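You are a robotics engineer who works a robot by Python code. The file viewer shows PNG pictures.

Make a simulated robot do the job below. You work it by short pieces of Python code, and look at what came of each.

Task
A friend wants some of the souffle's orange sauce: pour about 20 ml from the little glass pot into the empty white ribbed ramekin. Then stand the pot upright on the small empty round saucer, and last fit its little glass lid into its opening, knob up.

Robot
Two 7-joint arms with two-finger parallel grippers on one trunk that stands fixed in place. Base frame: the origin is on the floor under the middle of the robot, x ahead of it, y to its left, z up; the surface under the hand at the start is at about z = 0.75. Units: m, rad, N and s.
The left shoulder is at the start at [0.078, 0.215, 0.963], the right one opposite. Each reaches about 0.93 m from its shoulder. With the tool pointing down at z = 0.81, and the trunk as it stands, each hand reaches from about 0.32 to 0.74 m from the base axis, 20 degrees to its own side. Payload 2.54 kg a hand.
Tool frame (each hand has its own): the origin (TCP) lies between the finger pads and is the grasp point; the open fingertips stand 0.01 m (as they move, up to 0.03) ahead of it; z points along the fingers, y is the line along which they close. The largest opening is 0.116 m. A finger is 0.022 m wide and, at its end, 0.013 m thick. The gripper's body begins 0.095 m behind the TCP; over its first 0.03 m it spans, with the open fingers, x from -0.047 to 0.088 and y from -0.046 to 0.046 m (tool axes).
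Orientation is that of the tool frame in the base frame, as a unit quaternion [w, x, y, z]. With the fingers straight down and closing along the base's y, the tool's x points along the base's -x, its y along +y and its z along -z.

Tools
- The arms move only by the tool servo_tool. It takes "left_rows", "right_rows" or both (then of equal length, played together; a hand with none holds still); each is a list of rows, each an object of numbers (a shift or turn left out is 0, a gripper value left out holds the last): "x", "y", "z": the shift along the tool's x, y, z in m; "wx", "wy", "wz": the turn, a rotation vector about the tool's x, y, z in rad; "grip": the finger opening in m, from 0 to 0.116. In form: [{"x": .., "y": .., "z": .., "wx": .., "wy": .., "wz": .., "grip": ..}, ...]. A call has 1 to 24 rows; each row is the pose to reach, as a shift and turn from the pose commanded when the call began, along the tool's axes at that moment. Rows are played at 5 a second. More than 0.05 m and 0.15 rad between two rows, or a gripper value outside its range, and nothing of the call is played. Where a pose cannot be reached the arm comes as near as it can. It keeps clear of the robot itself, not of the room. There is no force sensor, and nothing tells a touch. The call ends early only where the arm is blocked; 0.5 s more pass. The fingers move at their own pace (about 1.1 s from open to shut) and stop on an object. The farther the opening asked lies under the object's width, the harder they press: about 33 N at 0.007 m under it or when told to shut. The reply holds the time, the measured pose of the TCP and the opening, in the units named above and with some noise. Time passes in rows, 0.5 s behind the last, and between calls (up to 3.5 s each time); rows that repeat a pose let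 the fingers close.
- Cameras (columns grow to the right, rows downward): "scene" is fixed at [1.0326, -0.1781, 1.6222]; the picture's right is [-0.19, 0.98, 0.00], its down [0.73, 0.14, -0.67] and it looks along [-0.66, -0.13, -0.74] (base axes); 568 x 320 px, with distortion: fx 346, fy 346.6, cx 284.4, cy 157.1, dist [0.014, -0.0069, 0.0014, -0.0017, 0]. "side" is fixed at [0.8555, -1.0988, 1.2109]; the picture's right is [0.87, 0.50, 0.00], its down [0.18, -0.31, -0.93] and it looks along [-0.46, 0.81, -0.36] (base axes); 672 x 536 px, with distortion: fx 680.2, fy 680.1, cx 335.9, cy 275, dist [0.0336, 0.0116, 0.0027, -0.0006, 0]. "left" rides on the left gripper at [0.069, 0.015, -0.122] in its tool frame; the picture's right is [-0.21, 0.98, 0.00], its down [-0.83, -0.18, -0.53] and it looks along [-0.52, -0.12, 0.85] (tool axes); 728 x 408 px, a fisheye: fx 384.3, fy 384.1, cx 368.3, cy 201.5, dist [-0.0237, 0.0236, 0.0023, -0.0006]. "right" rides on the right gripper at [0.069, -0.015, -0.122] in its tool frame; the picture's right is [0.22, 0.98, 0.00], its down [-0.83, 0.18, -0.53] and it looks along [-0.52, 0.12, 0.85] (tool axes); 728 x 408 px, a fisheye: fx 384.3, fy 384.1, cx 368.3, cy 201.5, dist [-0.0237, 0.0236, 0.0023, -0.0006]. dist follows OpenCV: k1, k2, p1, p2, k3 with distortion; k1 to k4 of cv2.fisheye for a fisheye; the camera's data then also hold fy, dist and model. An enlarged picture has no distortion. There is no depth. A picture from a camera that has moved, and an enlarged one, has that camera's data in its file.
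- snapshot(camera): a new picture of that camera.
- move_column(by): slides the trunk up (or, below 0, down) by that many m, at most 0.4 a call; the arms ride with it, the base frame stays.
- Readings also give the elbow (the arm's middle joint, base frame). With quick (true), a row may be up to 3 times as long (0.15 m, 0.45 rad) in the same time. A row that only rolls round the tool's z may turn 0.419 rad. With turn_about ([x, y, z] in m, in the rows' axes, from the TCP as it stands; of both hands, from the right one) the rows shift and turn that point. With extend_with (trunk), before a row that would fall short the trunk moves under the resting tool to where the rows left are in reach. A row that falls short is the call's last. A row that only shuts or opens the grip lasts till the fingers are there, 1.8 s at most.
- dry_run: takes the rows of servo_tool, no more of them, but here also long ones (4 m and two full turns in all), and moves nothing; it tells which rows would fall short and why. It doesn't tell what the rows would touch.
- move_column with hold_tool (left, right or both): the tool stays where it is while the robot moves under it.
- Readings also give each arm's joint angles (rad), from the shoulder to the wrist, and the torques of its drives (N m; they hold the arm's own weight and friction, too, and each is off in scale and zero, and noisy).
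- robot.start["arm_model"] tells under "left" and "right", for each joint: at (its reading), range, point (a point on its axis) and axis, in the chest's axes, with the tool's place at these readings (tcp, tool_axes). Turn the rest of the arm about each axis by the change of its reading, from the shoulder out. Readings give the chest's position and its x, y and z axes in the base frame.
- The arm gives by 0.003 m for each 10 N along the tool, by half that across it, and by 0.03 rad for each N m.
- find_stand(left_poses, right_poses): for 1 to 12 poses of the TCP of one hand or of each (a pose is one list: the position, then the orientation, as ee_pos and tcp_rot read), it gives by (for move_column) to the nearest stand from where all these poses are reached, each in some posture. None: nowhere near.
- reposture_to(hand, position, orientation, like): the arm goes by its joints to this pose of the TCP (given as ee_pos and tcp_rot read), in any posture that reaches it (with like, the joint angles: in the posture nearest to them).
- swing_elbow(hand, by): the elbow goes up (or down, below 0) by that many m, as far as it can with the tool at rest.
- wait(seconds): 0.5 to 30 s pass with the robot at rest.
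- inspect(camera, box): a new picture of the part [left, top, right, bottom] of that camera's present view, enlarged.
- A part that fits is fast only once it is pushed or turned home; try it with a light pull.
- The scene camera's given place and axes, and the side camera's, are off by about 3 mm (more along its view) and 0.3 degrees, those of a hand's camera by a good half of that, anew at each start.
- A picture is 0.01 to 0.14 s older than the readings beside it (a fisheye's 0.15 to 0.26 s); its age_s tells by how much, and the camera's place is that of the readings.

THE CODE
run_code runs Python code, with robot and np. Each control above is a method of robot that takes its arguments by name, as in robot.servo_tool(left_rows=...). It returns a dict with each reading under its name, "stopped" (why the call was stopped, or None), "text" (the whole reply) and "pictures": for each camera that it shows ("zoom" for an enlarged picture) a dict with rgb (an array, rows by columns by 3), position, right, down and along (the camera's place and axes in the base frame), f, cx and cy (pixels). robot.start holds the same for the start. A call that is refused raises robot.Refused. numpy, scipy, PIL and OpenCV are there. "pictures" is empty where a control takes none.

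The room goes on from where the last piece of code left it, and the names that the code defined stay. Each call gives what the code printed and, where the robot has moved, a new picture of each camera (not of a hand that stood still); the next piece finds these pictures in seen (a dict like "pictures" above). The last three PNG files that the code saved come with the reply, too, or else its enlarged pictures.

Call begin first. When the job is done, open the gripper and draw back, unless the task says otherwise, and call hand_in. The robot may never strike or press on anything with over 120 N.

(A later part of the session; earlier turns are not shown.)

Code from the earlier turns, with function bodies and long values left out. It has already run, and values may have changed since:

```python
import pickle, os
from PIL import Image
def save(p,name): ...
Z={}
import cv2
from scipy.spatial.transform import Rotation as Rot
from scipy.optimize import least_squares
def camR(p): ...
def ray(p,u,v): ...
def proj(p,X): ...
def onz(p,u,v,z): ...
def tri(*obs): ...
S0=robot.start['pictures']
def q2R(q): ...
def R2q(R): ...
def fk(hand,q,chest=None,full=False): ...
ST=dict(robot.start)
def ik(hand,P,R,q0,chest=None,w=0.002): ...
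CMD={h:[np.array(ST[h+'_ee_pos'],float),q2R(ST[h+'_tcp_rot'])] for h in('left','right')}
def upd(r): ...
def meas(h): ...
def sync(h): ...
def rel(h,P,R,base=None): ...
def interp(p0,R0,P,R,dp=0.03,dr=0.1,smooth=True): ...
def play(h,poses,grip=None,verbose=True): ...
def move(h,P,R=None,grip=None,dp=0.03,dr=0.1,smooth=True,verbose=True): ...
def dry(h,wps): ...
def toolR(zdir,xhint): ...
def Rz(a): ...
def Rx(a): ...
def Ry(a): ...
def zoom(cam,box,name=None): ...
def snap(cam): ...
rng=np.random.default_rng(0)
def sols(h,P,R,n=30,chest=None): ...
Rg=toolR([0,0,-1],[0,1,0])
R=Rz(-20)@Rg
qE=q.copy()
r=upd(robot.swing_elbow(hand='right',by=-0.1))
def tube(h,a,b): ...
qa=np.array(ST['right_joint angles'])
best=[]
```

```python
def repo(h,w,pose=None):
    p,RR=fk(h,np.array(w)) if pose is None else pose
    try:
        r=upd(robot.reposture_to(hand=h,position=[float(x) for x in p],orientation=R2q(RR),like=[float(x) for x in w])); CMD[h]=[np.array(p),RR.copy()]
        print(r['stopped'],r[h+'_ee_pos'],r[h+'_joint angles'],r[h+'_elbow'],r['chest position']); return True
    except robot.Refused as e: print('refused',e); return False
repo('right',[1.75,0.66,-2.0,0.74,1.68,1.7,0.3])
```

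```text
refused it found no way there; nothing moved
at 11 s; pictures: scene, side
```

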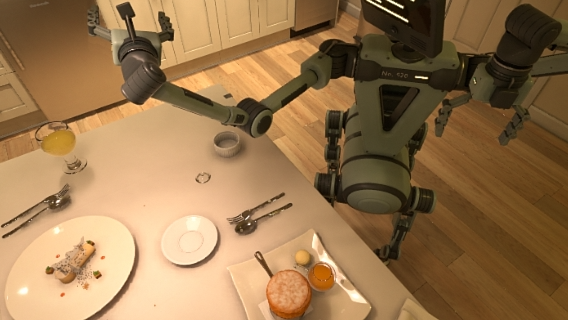

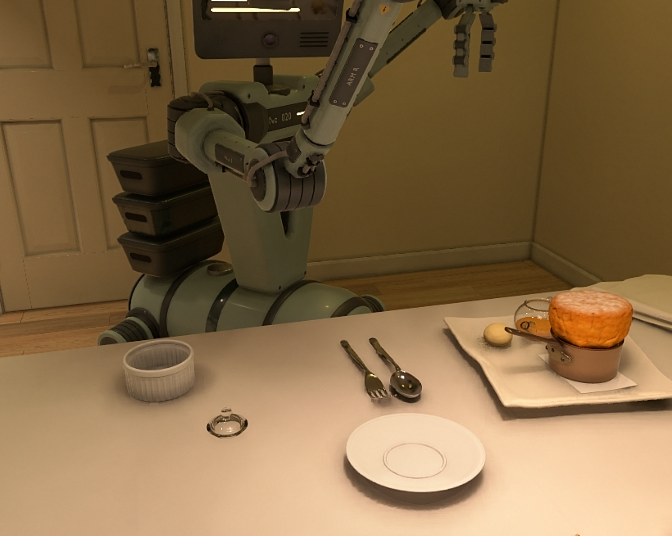

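```python
def jpath(h,a,b,dp=0.04,dr=0.12):
    ss=np.linspace(0,1,400); out=[]; last=fk(h,a)
    for s in ss[1:]:
        c=fk(h,a+s*(b-a))
        if np.linalg.norm(c[0]-last[0])>dp or np.linalg.norm(Rot.from_matrix(last[1].T@c[1]).as_rotvec())>dr or s==1: out.append(c); last=c
    return [(p,Rot.from_matrix(R).as_matrix()) for p,R in out]
qa=np.array(ST['right_joint angles']); qb=np.array([1.55,0.85,-0.9,0.9,0.9,0.9,0.4])
ps=jpath('right',qa,qb); print(len(ps)); print(np.array([p for p,_ in ps])[::3], ps[-1][0], ps[-1][1][:,2])
dry('right',ps[:24])
```

```text
16
[[ 0.3969 -0.637   1.3029]
 [ 0.4278 -0.6053  1.3823]
 [ 0.4785 -0.5619  1.4348]
 [ 0.5437 -0.5187  1.4552]
 [ 0.6168 -0.4855  1.4434]
 [ 0.6716 -0.4718  1.415 ]] [ 0.6716 -0.4718  1.415 ] [0.2016 0.1528 0.9675]
every row is in reach
at 11 s; pictures: scene, side
```

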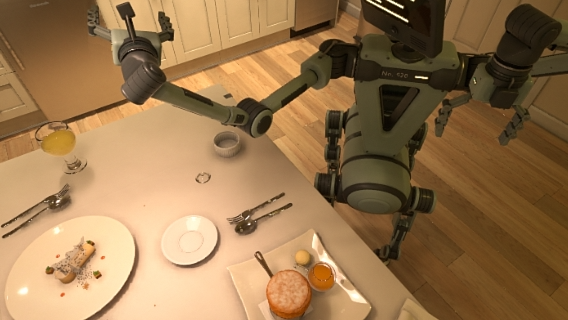

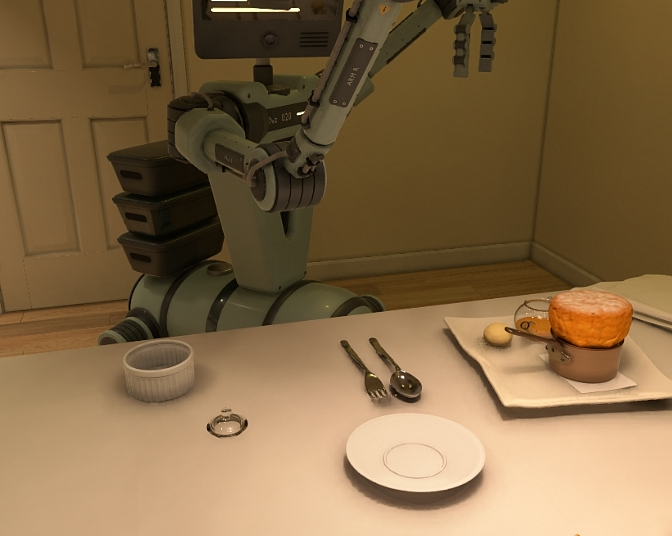

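```python
qm=np.array([1.33,0.68,-0.45,0.9,1.0,1.4,0.7]); qb=np.array([1.45,0.85,-1.0,0.9,0.7,0.9,0.4])
ps=jpath('right',qa,qm)+jpath('right',qm,qb); print(len(ps), max(p[2] for p,_ in ps), ps[-1][0], ps[-1][1][:,2])
play('right',ps);
```

```text
19 1.3705233615517836 [ 0.738  -0.4127  1.3081] [0.3887 0.3596 0.8483]
right t 15.4 pos [ 0.7374 -0.4119  1.3076] err [-0.0006  0.0008 -0.0005] rerr [0.0035 0.0007 0.0062] w 0.116 q [1.347, 0.785, -0.724, 0.892, 0.429, 0.853, 0.515] elbow [0.3297, -0.4548, 0.984] chest 1.0296
at 15 s; pictures: scene, right, side
```

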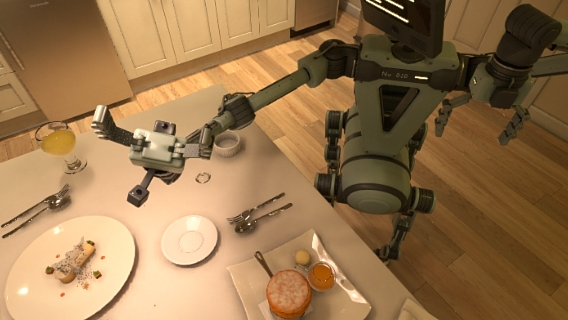

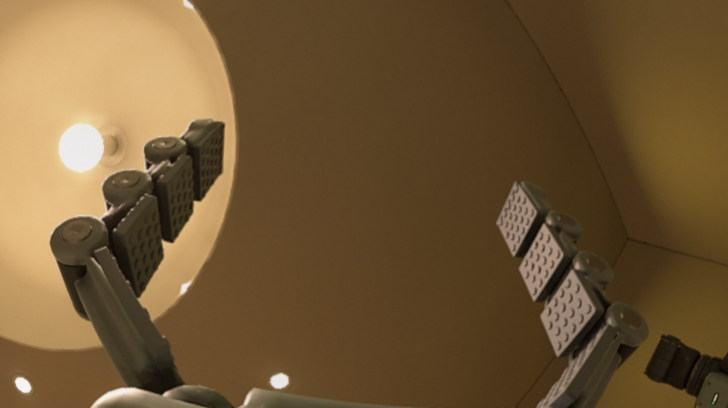

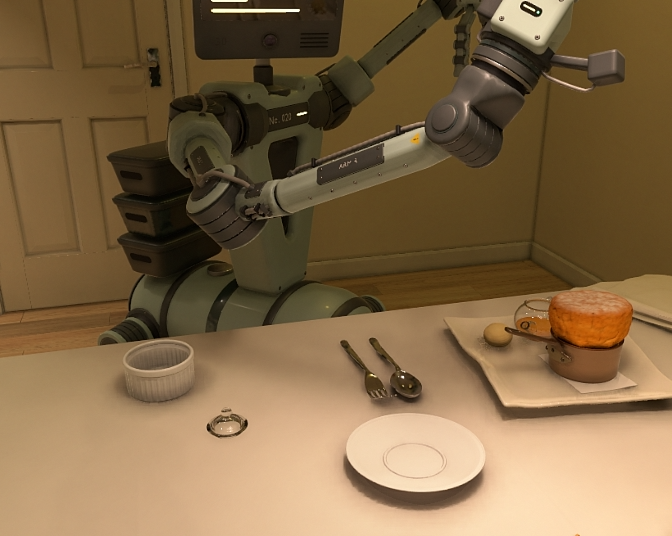

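```python
r=upd(robot.swing_elbow(hand='right',by=0.10)); print(r['right_joint angles'],r['right_elbow'],r['right_ee_pos'],r['stopped'])
qa=np.array(ST['right_joint angles'])
P=np.array([0.54,-0.45,1.02]); qE,e=ik('right',P,R,qE); print(qE,e)
ps=jpath('right',qa,qE); ps[-1]=(P,R); print(len(ps)); print(np.array([np.r_[p,RR[:,2]] for p,RR in ps])[::2])
dry('right',ps[:24])
```

```text
[1.838, 0.885, -1.843, 0.894, 1.326, 1.124, 0.246] [0.3059, -0.4728, 1.0873] [0.7374, -0.4121, 1.3078] None
[ 2.2416  1.0678 -1.8945  1.3365 -1.3252  1.9065 -0.9635] 1.4437652135048318e-06
27
[[ 0.7263 -0.3908  1.3074  0.3537  0.4447  0.8229]
 [ 0.7044 -0.3504  1.3013  0.2828  0.6039  0.7453]
 [ 0.6822 -0.3144  1.287   0.2126  0.7441  0.6333]
 [ 0.6605 -0.2844  1.2652  0.1461  0.8587  0.4912]
 [ 0.6393 -0.2611  1.2364  0.084   0.9442  0.3184]
 [ 0.6193 -0.2464  1.2017  0.0298  0.9923  0.1206]
 [ 0.6017 -0.242   1.1645 -0.012   0.9962 -0.0868]
 [ 0.587  -0.2481  1.1271 -0.0402  0.9553 -0.2931]
 [ 0.5751 -0.2642  1.0922 -0.0548  0.8713 -0.4876]
 [ 0.5653 -0.2914  1.06   -0.0567  0.7391 -0.6713]
 [ 0.5577 -0.3272  1.0356 -0.0473  0.5701 -0.8202]
 [ 0.5512 -0.3706  1.0204 -0.0302  0.3677 -0.9294]
 [ 0.5446 -0.4193  1.0164 -0.0105  0.142  -0.9898]
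 [ 0.54   -0.45    1.02    0.      0.     -1.    ]]
every row is in reach
at 17 s; pictures: scene, side
```

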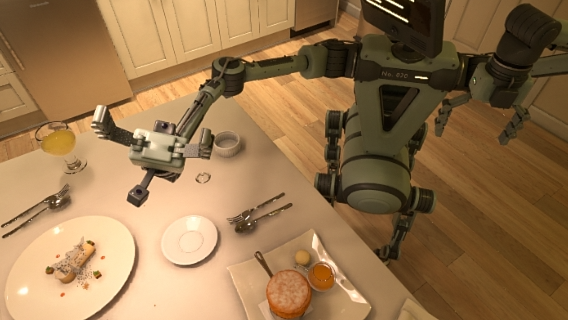

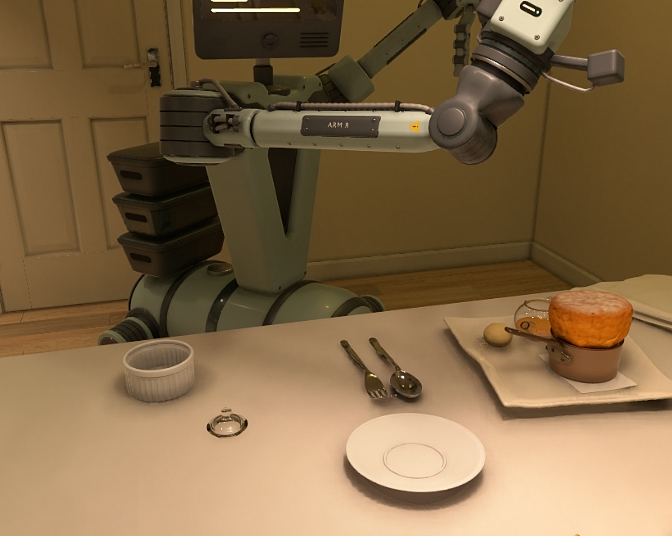

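```python
play('right',ps);
```

```text
right t 23.6 pos [ 0.5405 -0.4501  1.019 ] err [ 0.0005 -0.0001 -0.001 ] rerr [ 0.0007 -0.0044 -0.0019] w 0.116 q [2.461, 1.012, -2.243, 1.344, -1.18, 1.782, -1.002] elbow [0.213, -0.5047, 1.1749] chest 1.0282
at 24 s; pictures: scene, right, side
```

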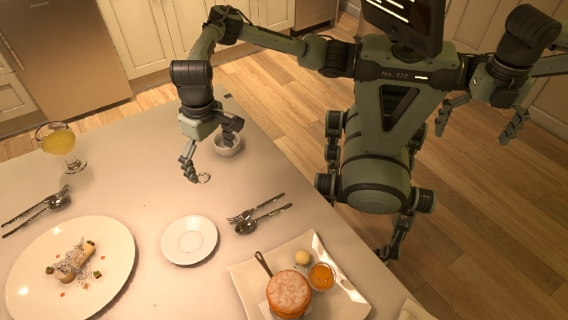

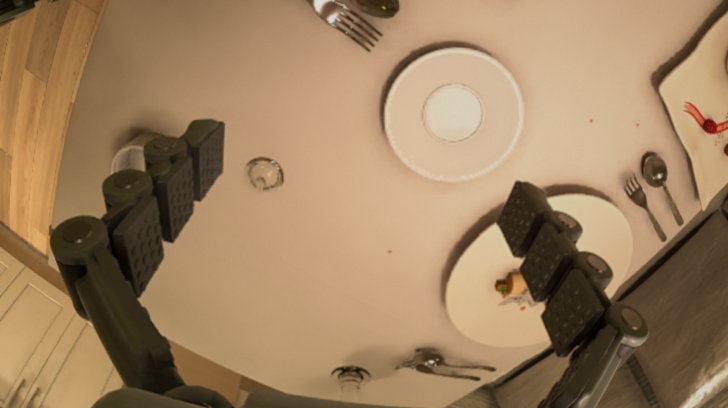

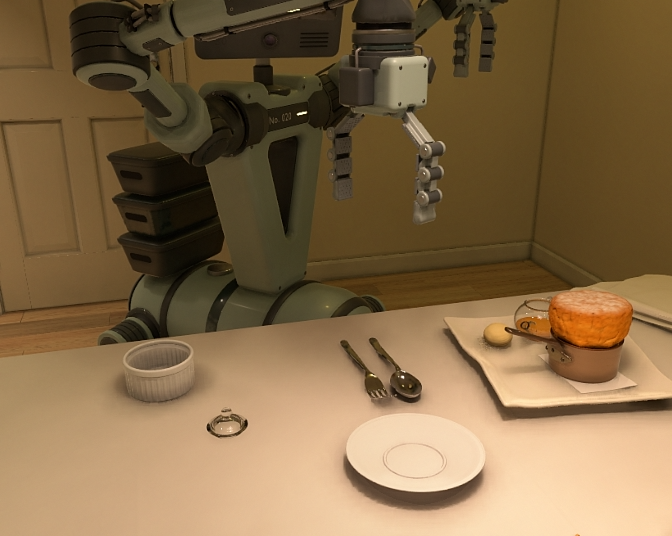

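```python
def grip(h,w,n=1):
    rows=[dict(grip=float(w)) for i in range(n)]
    r=upd(robot.servo_tool(**{h+'_rows':rows})); print(h,'grip',r[h+'_gripper_width'],r[h+'_ee_pos'],r['stopped']); return r
move('right',[0.52,-0.52,0.95],Rz(30)@Rg)
def zoomat(cam,X,half,name=None,p=None):
    p=snap(cam) if p is None else p
    u,v=proj(p,X)[0]; H,W=p['rgb'].shape[:2]
    hx,hy=(half,half) if np.isscalar(half) else half
    u=np.clip(u,hx,W-hx); v=np.clip(v,hy,H-hy)
    return zoom(cam,[u-hx,v-hy,u+hx,v+hy],name)
def mark(p,pts,col=(0,255,0),img=None,r=2):
    img=np.ascontiguousarray(p['rgb']).copy() if img is None else img
    for u,v in proj(p,pts): cv2.circle(img,(int(round(u)),int(round(v))),r,col,-1)
    return img
ims=[]
FG={}
for w in (0.116,0.085,0.066,0.012):
    grip('right',w); p0,R0=meas('right')
    z=zoomat('side',p0+[0,0,0.035],(90,72),p=S0['side']); FG[w]=(z,p0,R0)
    g=[p0+R0@np.array([0,y,zz]) for y in np.arange(-0.08,0.081,0.01) for zz in np.arange(-0.09,0.031,0.01)]
    im=mark(z,g,r=1); im=mark(z,[p0],(255,0,0),im,3); ims.append(im)
Image.fromarray(np.vstack([np.hstack(ims[:2]),np.hstack(ims[2:])])).save('f.png')
```

```text
right t 26.8 pos [ 0.5209 -0.5194  0.9498] err [ 0.0009  0.0006 -0.0002] rerr [-0.0027 -0.0007 -0.0018] w 0.116 q [2.361, 1.201, -2.196, 1.374, -1.342, 1.747, -1.988] elbow [0.1861, -0.5352, 1.1194] chest 1.0282
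right grip 0.116 [0.5209, -0.5194, 0.9498] None
right grip 0.0848 [0.5209, -0.5194, 0.9498] None
right grip 0.066 [0.5209, -0.5194, 0.9498] None
right grip 0.0122 [0.5209, -0.5194, 0.9498] None
at 30 s; pictures: scene, right, side, f.png
```

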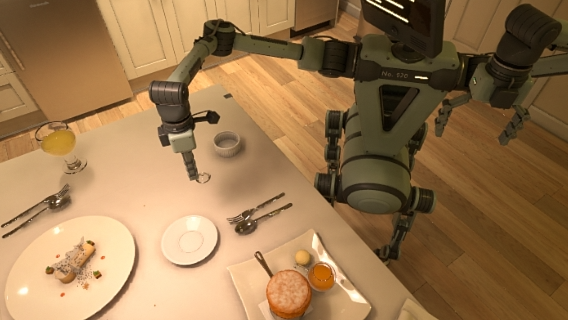

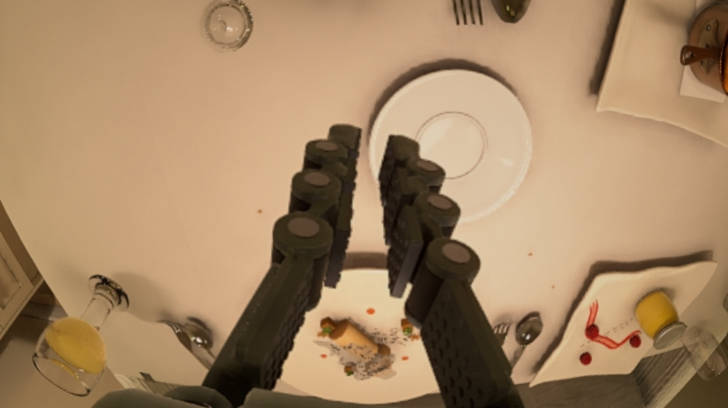

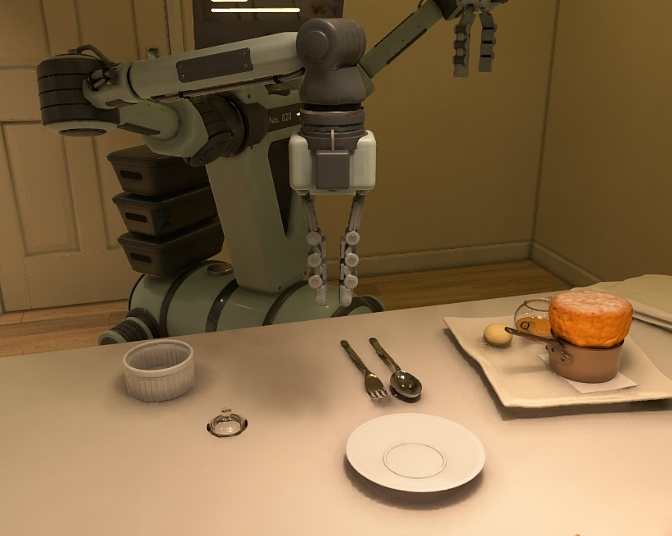

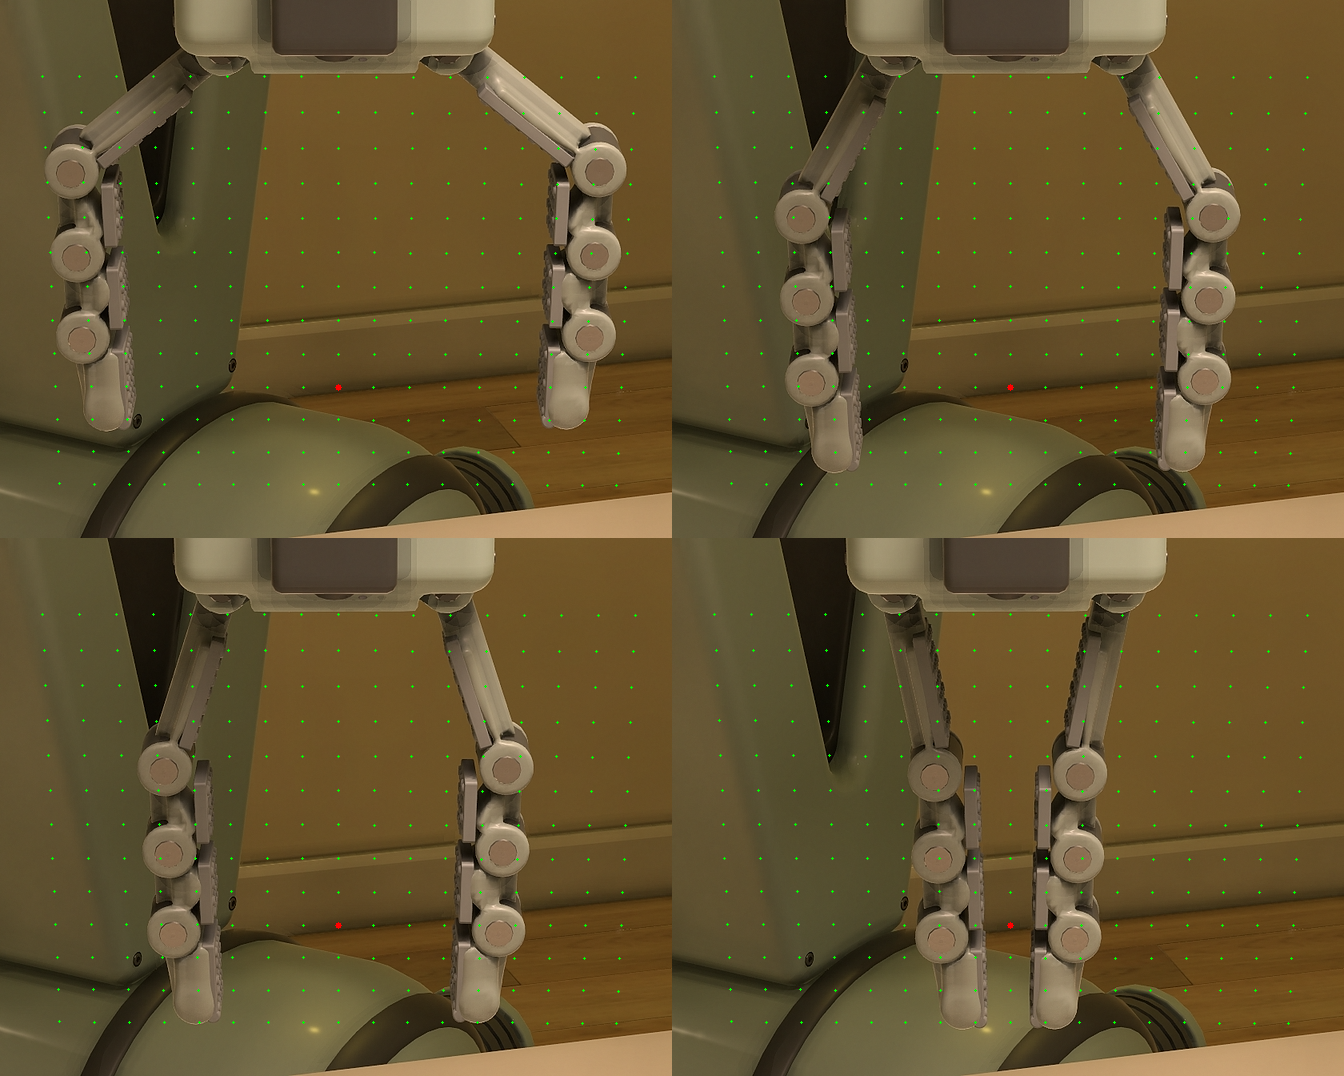

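```python
RAM=np.array([0.259,-0.526,0.775]); LID=np.array([0.400,-0.565,0.765]); SAU=np.array([0.619,-0.522,0.758]); POT=np.array([0.660,-0.157,0.785])
move('right',[0.36,-0.50,0.93],Rz(-45)@Rg,grip=0.116)
move('right',[0.285,-0.505,0.865],Rz(-45)@Rg)
robot.wait(seconds=0.5)
zoomat('right',RAM,80,'ramA')
move('right',[0.255,-0.52,0.865],Rz(-100)@Rg)
robot.wait(seconds=0.5)
zoomat('right',RAM,85,'ramB')
```

```text
right t 34.7 pos [ 0.3598 -0.4994  0.9293] err [-0.0002  0.0006 -0.0007] rerr [-0.0018 -0.0008  0.005 ] w 0.116 q [2.15, 1.695, -1.7, 1.946, -1.468, 2.012, -0.51] elbow [0.061, -0.5612, 1.0222] chest 1.0329
right t 36.2 pos [ 0.2855 -0.5054  0.8647] err [ 0.0005 -0.0004 -0.0003] rerr [-0.0026  0.0011  0.005 ] w 0.116 q [1.871, 1.984, -1.58, 2.161, -1.525, 1.861, -0.609] elbow [-0.0393, -0.5438, 1.0014] chest 1.0382
right t 39.9 pos [ 0.2551 -0.5196  0.8661] err [0.0001 0.0004 0.0011] rerr [ 0.0018 -0.0022  0.0063] w 0.116 q [1.611, 2.094, -1.395, 2.169, -1.466, 1.756, 0.253] elbow [-0.0805, -0.5261, 1.0366] chest 1.0368
at 40 s; pictures: scene, right, side, ramA.png, ramB.png
```

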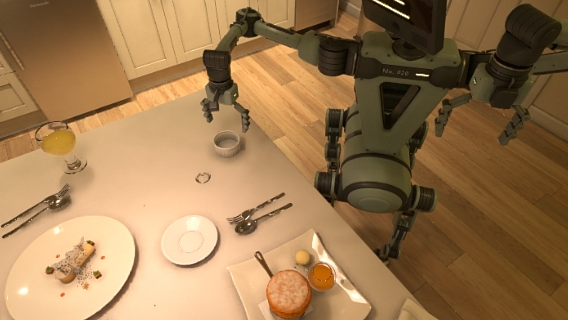

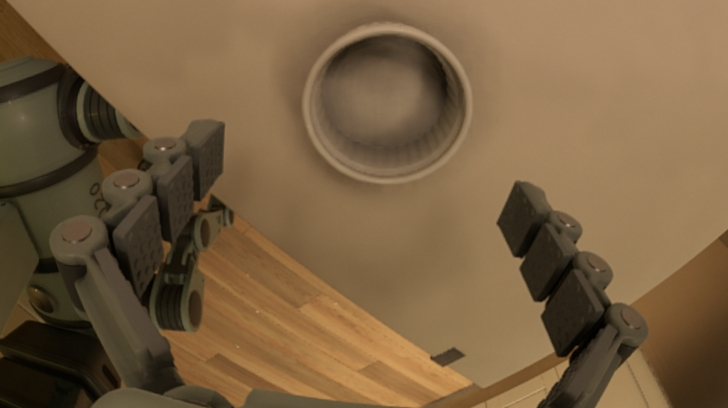

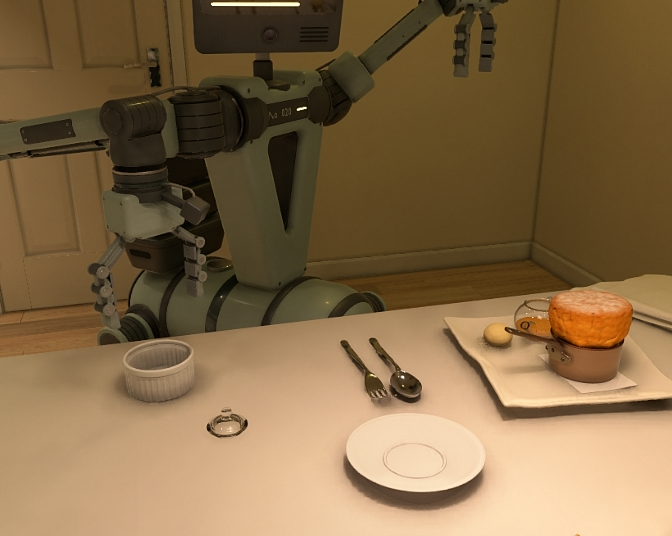

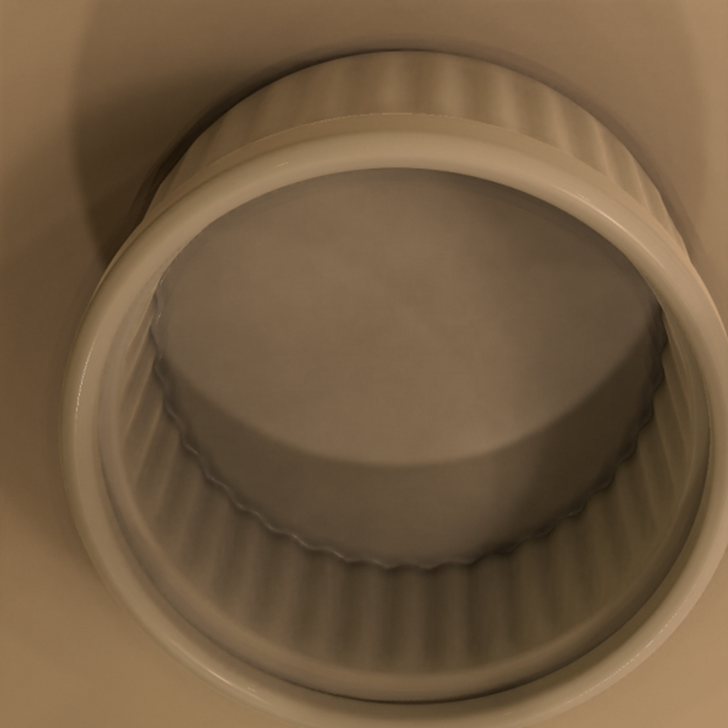

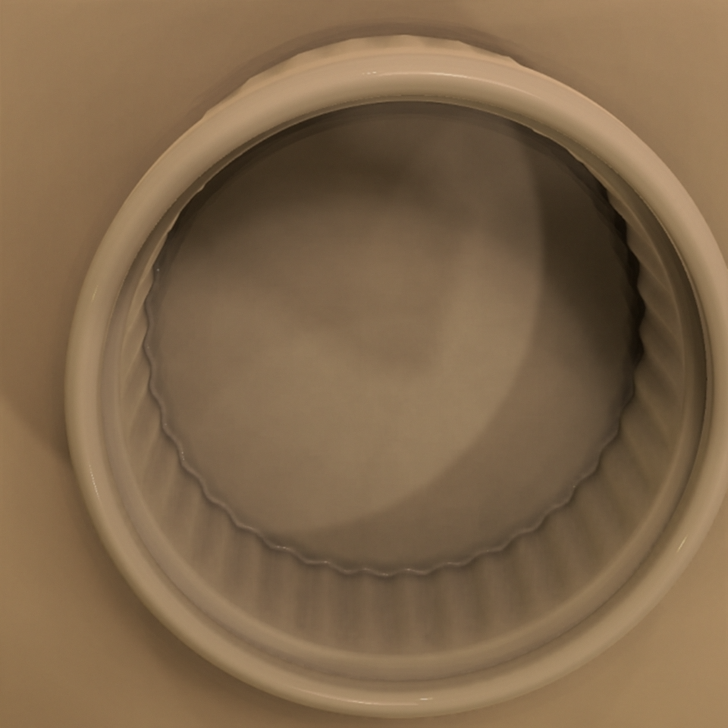

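```python
def circ(c,r,n=72,R=np.eye(3)):
    a=np.linspace(0,2*np.pi,n,endpoint=False); return np.array(c)+np.stack([r*np.cos(a),r*np.sin(a),0*a],1)@R.T
def pixres(p,pts,c,r,R=np.eye(3)):
    uv=proj(p,circ(c,r,360,R)); out=[]; cen=uv.mean(0)
    for q in np.array(pts,float):
        d=np.linalg.norm(uv-q,axis=1); i=np.argmin(d); t=uv[(i+1)%360]-uv[i-1]; n=np.array([t[1],-t[0]])/np.linalg.norm(t)
        if n@(uv[i]-cen)<0: n=-n
        out.append(n@(q-uv[i]))
    return np.array(out)*np.linalg.norm(np.array(c)-p['position'])/p['f']*1000
def fitcirc(obs,x0,fix={}):
    idx=[i for i in range(4) if i not in fix]
    def full(x):
        y=np.array(x0,float); y[idx]=x
        for k,v in fix.items(): y[k]=v
        return y
    s=least_squares(lambda x:np.concatenate([pixres(p,pts,full(x)[:3],full(x)[3]) for p,pts in obs]),np.array(x0)[idx],diff_step=None,x_scale=0.001)
    print('fit',full(s.x),'rms mm',np.sqrt(np.mean(s.fun**2)).round(3)); return full(s.x)
inA=[(400,167),(300,180),(230,212),(160,275),(110,360),(98,430),(115,520),(170,607),(270,675),(400,702),(520,682),(620,622),(690,525),(711,430),(690,345),(630,260),(530,192)]
inB=[(400,100),(300,123),(200,185),(130,280),(102,390),(130,520),(220,630),(400,685),(560,640),(670,520),(706,380),(680,275),(600,172),(500,116)]
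flA=[(153,330),(165,400),(215,480),(290,540),(400,567),(500,552),(590,497),(650,415),(667,340)]
flB=[(158,270),(146,330),(160,410),(205,495),(290,550),(390,573),(490,552),(570,495),(625,410),(641,320),(630,250)]
rim=fitcirc([(Z['ramA'],inA),(Z['ramB'],inB)],[0.259,-0.526,0.793,0.036])
flo=fitcirc([(Z['ramA'],flA),(Z['ramB'],flB)],[0.259,-0.526,0.757,0.034])
inS=[(155,222),(200,165),(300,135),(370,129),(450,142),(496,178),(450,232),(350,263),(270,268),(190,255)]
inC=[(265,101),(275,78),(310,64),(345,77),(352,95),(340,114),(303,126),(275,118)]
fitcirc([(Z['si_ram'],inS),(Z['sc_lid'],inC)],rim)
fitcirc([(Z['si_ram'],inS),(Z['sc_lid'],inC),(Z['ramA'],inA),(Z['ramB'],inB)],rim)
ims=[]
for k in ('ramA','ramB','si_ram','sc_lid'):
    im=mark(Z[k],circ(rim[:3],rim[3]),r=1); im=mark(Z[k],circ(flo[:3],flo[3]),(0,0,255),im,r=1); ims.append(im)
def tile(ims,name,cols=2):
    H=max(i.shape[0] for i in ims);W=max(i.shape[1] for i in ims); rows=(len(ims)+cols-1)//cols
    o=np.zeros((H*rows,W*cols,3),np.uint8)
    for k,i in enumerate(ims): o[k//cols*H:k//cols*H+i.shape[0],k%cols*W:k%cols*W+i.shape[1]]=i
    Image.fromarray(o).save(name)
tile(ims,'t.png')
```

```text
fit [ 0.2612 -0.5309  0.7929  0.0404] rms mm 0.261
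fit [ 0.2615 -0.5311  0.7579  0.0384] rms mm 0.337
fit [ 0.2587 -0.5261  0.7933  0.0389] rms mm 1.595
fit [ 0.2619 -0.5292  0.7957  0.0395] rms mm 1.723
at 40 s; pictures: t.png
```

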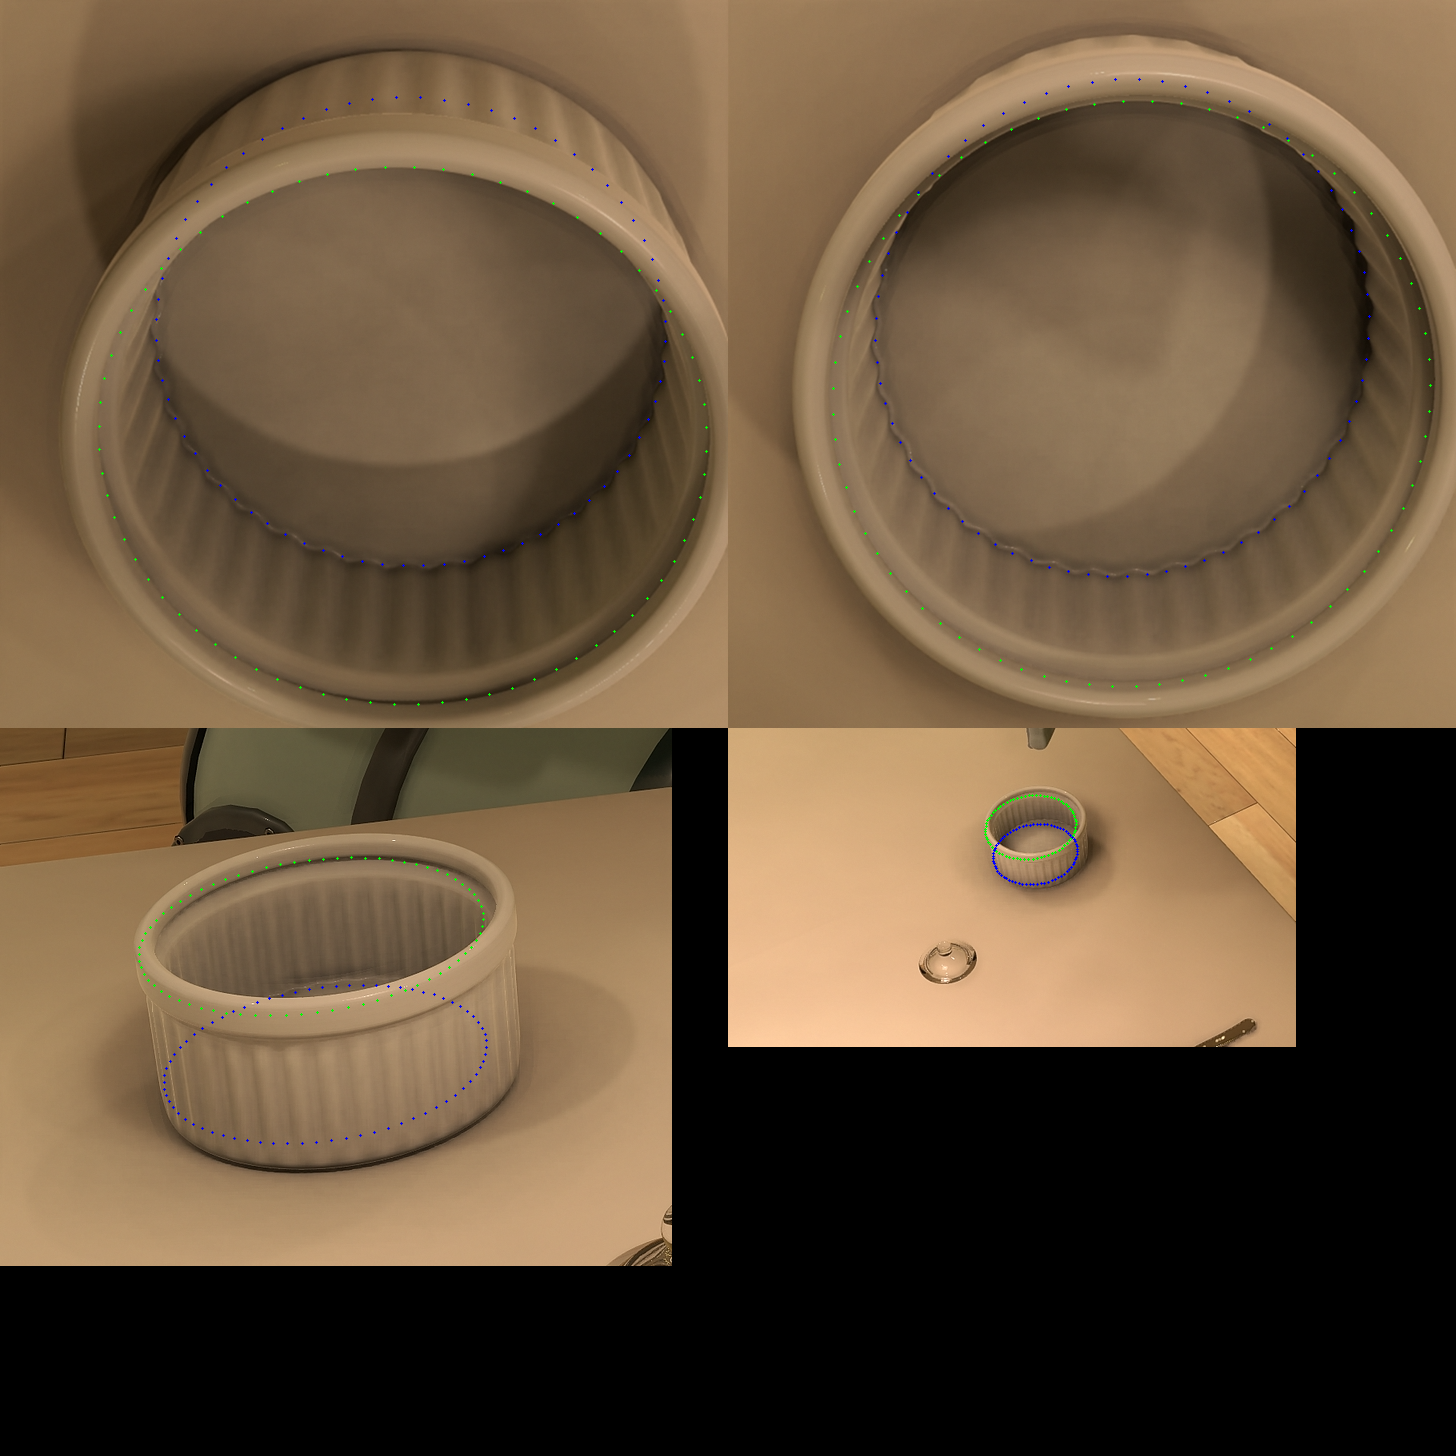

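```python
RAM=np.array([0.2612,-0.530,0.775])
POSE={}
def hz(h,X,half,name):
    upd(robot.wait(seconds=0.5)); z=zoomat(h,X,half,name); POSE[name]=(h,)+meas(h); return z
ims=[]
for i,(yaw,zz) in enumerate([(-130,0.85),(-60,0.85),(20,0.85),(20,0.815)]):
    move('right',[0.400,-0.567,zz],Rz(yaw)@Rg,verbose=(i==0),dr=0.14)
    ims.append(hz('right',LID,65,'lid%d'%i)['rgb'])
tile(ims,'t.png')
for i in range(4): os.remove('lid%d.png'%i)
```

```text
right t 42.4 pos [ 0.3995 -0.5676  0.8496] err [-0.0005 -0.0006 -0.0004] rerr [-0.0031  0.0032  0.0002] w 0.116 q [1.491, 1.669, -1.353, 1.721, -1.545, 1.709, 0.752] elbow [0.0619, -0.5629, 1.0358] chest 1.0332
at 51 s; pictures: scene, right, side, t.png
```

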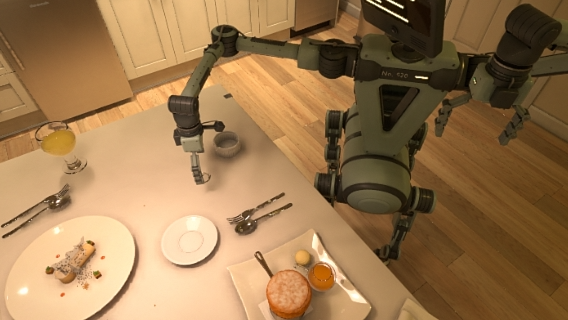

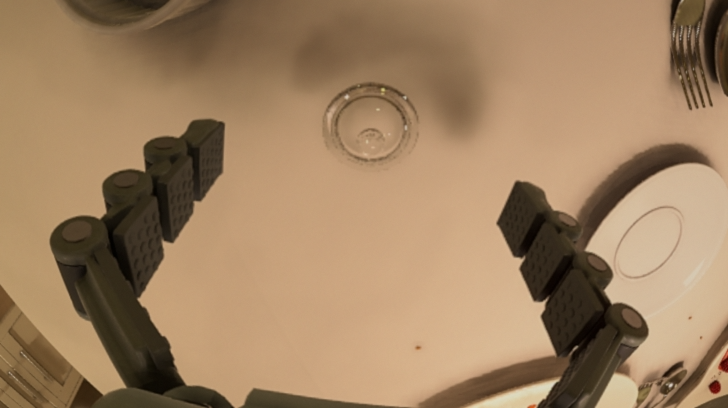

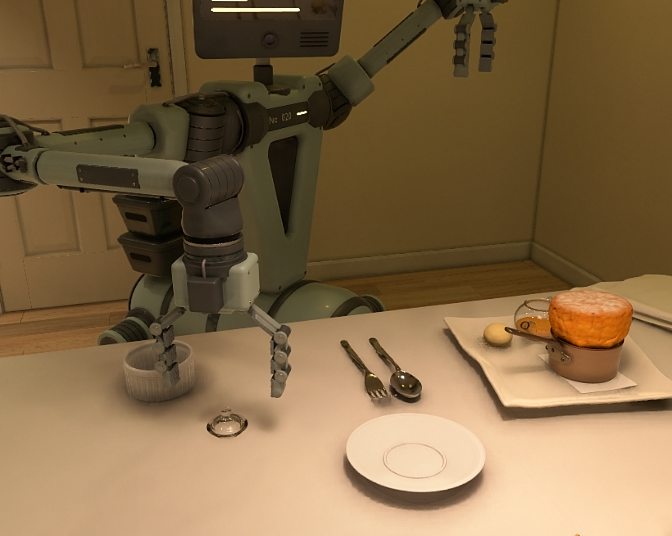

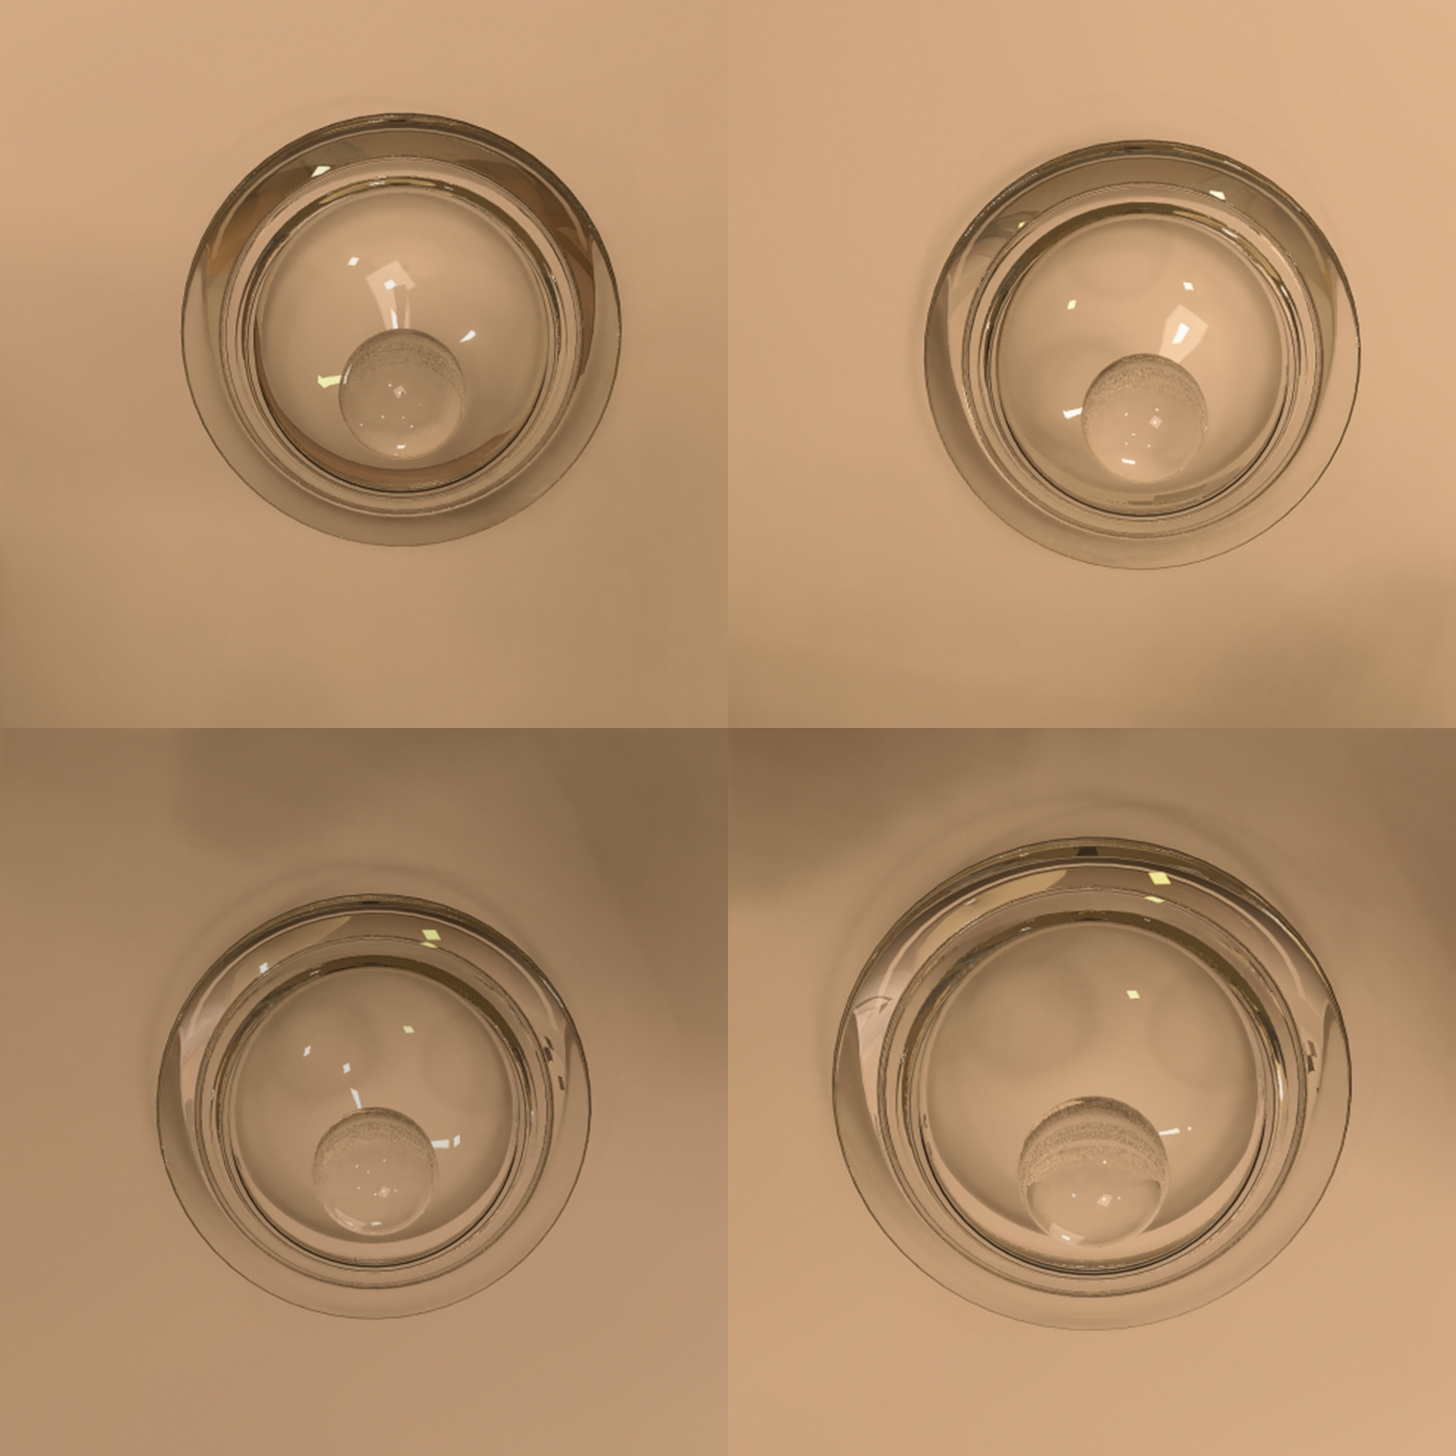

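```python
kn=[(Z['lid0'],402,394),(Z['lid1'],417,418),(Z['lid2'],376,443),(Z['lid3'],365,444)]
K,res=tri(*kn); print('knob',K,res)
for (p,u,v),dpx in zip(kn,(127,125,125,151)): print(dpx/p['f']*((K-p['position'])@p['along']), p['f'], proj(p,K)-[u,v])
lr=[(Z['lid0'],[(181,332),(622,328),(400,113),(402,546)]),(Z['lid1'],[(196,356),(633,354),(415,140),(414,569)]),(Z['lid2'],[(156,380),(592,376),(373,166),(374,591)]),(Z['lid3'],[(104,358),(625,355),(362,109),(365,602)])]
LR=fitcirc(lr,[0.4,-0.567,0.758,0.024])
move('right',[0.45,-0.55,0.90],Rz(0)@Rg,verbose=False)
move('right',[0.619,-0.50,0.90],Rz(0)@Rg)
hz('right',SAU,120,'sauA')
move('right',[0.61,-0.522,0.90],Rz(-90)@Rg,dr=0.14)
hz('right',SAU,120,'sauB');
```

```text
knob [ 0.4016 -0.5684  0.7718] [0.0015, 0.0012, 0.0012, 0.0009]
0.013257952818151748 1977.5 [[-10.7243 -10.1744]]
0.013066048662495092 1968.0 [[-11.6696  -0.8269]]
0.013298358187236351 1965.6 [[-11.2865   1.664 ]]
0.013332684517359934 2026.7 [[-1.4108  9.6756]]
fit [ 0.4015 -0.5683  0.755   0.0246] rms mm 0.913
right t 55.4 pos [ 0.6199 -0.5     0.8991] err [ 0.0009  0.     -0.0009] rerr [-0.0014  0.0014  0.0028] w 0.116 q [1.538, 0.956, -1.154, 1.03, -1.798, 1.894, -1.541] elbow [0.2953, -0.4903, 1.032] chest 1.0327
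right t 59.5 pos [ 0.6104 -0.522   0.8997] err [ 0.0004  0.     -0.0003] rerr [ 0.     0.    -0.002] w 0.116 q [1.497, 0.977, -1.075, 1.011, -1.847, 1.913, -0.024] elbow [0.2893, -0.4937, 1.0228] chest 1.0327
at 60 s; pictures: scene, right, side, sauA.png, sauB.png
```

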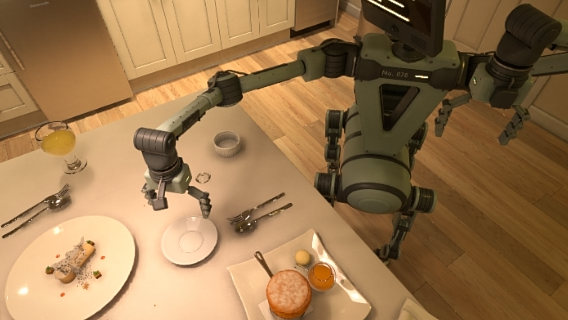

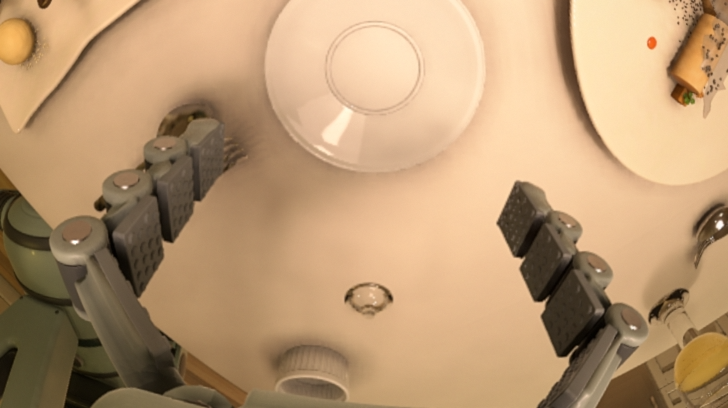

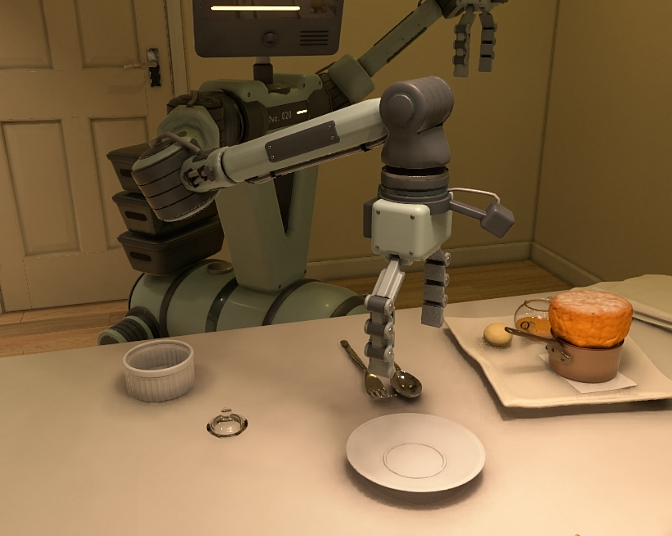

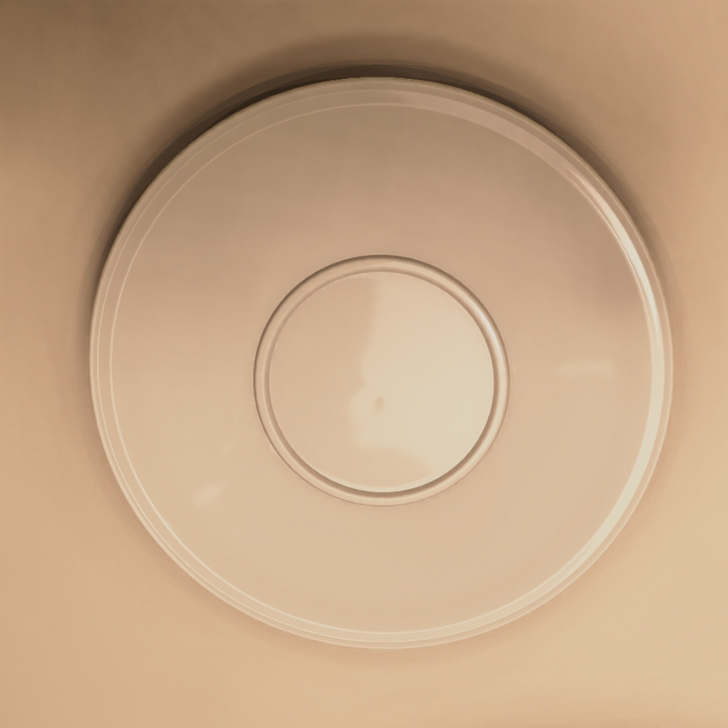

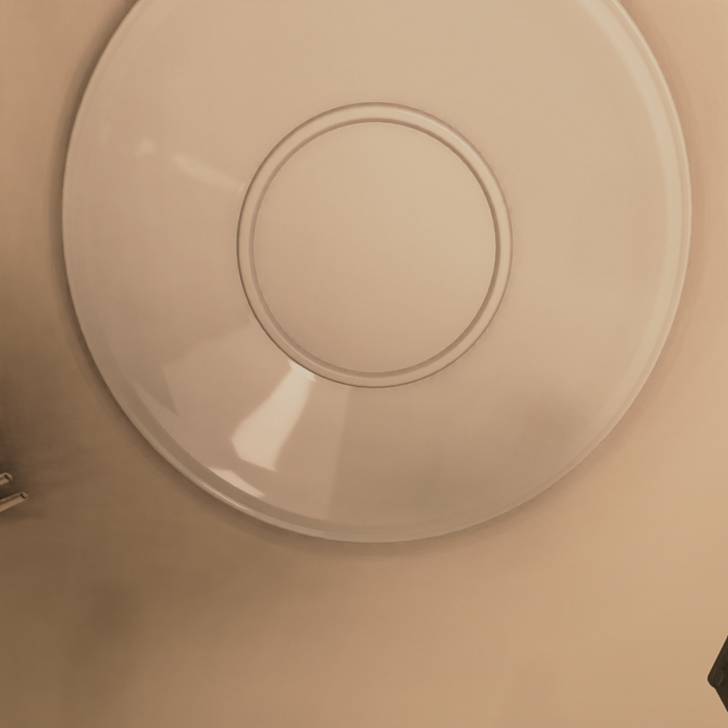

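```python
SW=fitcirc([(Z['sauA'],[(269,380),(494,380),(381,271),(382,487)]),(Z['sauB'],[(253,247),(496,246),(374,123),(375,371)])],[0.619,-0.522,0.756,0.028])
SO=fitcirc([(Z['sauA'],[(90,365),(672,360),(380,77),(382,649)]),(Z['sauB'],[(63,215),(691,210),(377,541),(135,0),(622,0)])],[0.619,-0.522,0.765,0.07])
move('right',[0.62,-0.45,0.96],Rg,dr=0.14,verbose=False)
move('right',[0.66,-0.157,0.93],Rg)
hz('right',POT,85,'potA')
Rl=Ry(-42)@np.diag([-1.,1,-1]); print(Rl)
dry('left',[([0.47,0.0,0.98],Ry(-20)@np.diag([-1.,1,-1])),([0.47,-0.12,0.84],Rl)])
q=np.array(ST['left_joint angles'])
for PP,RR in [([0.47,0.0,0.98],Ry(-20)@np.diag([-1.,1,-1])),([0.47,-0.12,0.84],Rl)]:
    q,e=ik('left',np.array(PP),RR,q); print(q,e,fk('left',q,full=True)[2][[3,5]])
```

```text
fit [ 0.6224 -0.5236  0.7562  0.0305] rms mm 0.556
fit [ 0.6229 -0.524   0.7696  0.0755] rms mm 0.458
right t 67.2 pos [ 0.6594 -0.1575  0.9296] err [-0.0006 -0.0005 -0.0004] rerr [-0.0042 -0.0014 -0.0028] w 0.116 q [1.721, 0.464, -1.428, 1.152, -1.534, 1.819, -0.866] elbow [0.3957, -0.3535, 1.0817] chest 1.0298
[[-0.7431  0.      0.6691]
 [ 0.      1.      0.    ]
 [-0.6691  0.     -0.7431]]
every row is in reach
[ 2.25    0.4024 -1.7565  1.9651 -1.308   1.4095 -1.6286] 2.0122431079643005e-05 [[0.3363 0.3347 1.234 ]
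 [0.3897 0.     1.2008]]
[ 2.0419 -0.0862 -1.9335  1.9865 -1.9526  1.3793 -0.9838] 2.6283952028730178e-05 [[ 0.3899  0.167   1.181 ]
 [ 0.3128 -0.12    1.0147]]
at 68 s; pictures: scene, right, side, potA.png
```

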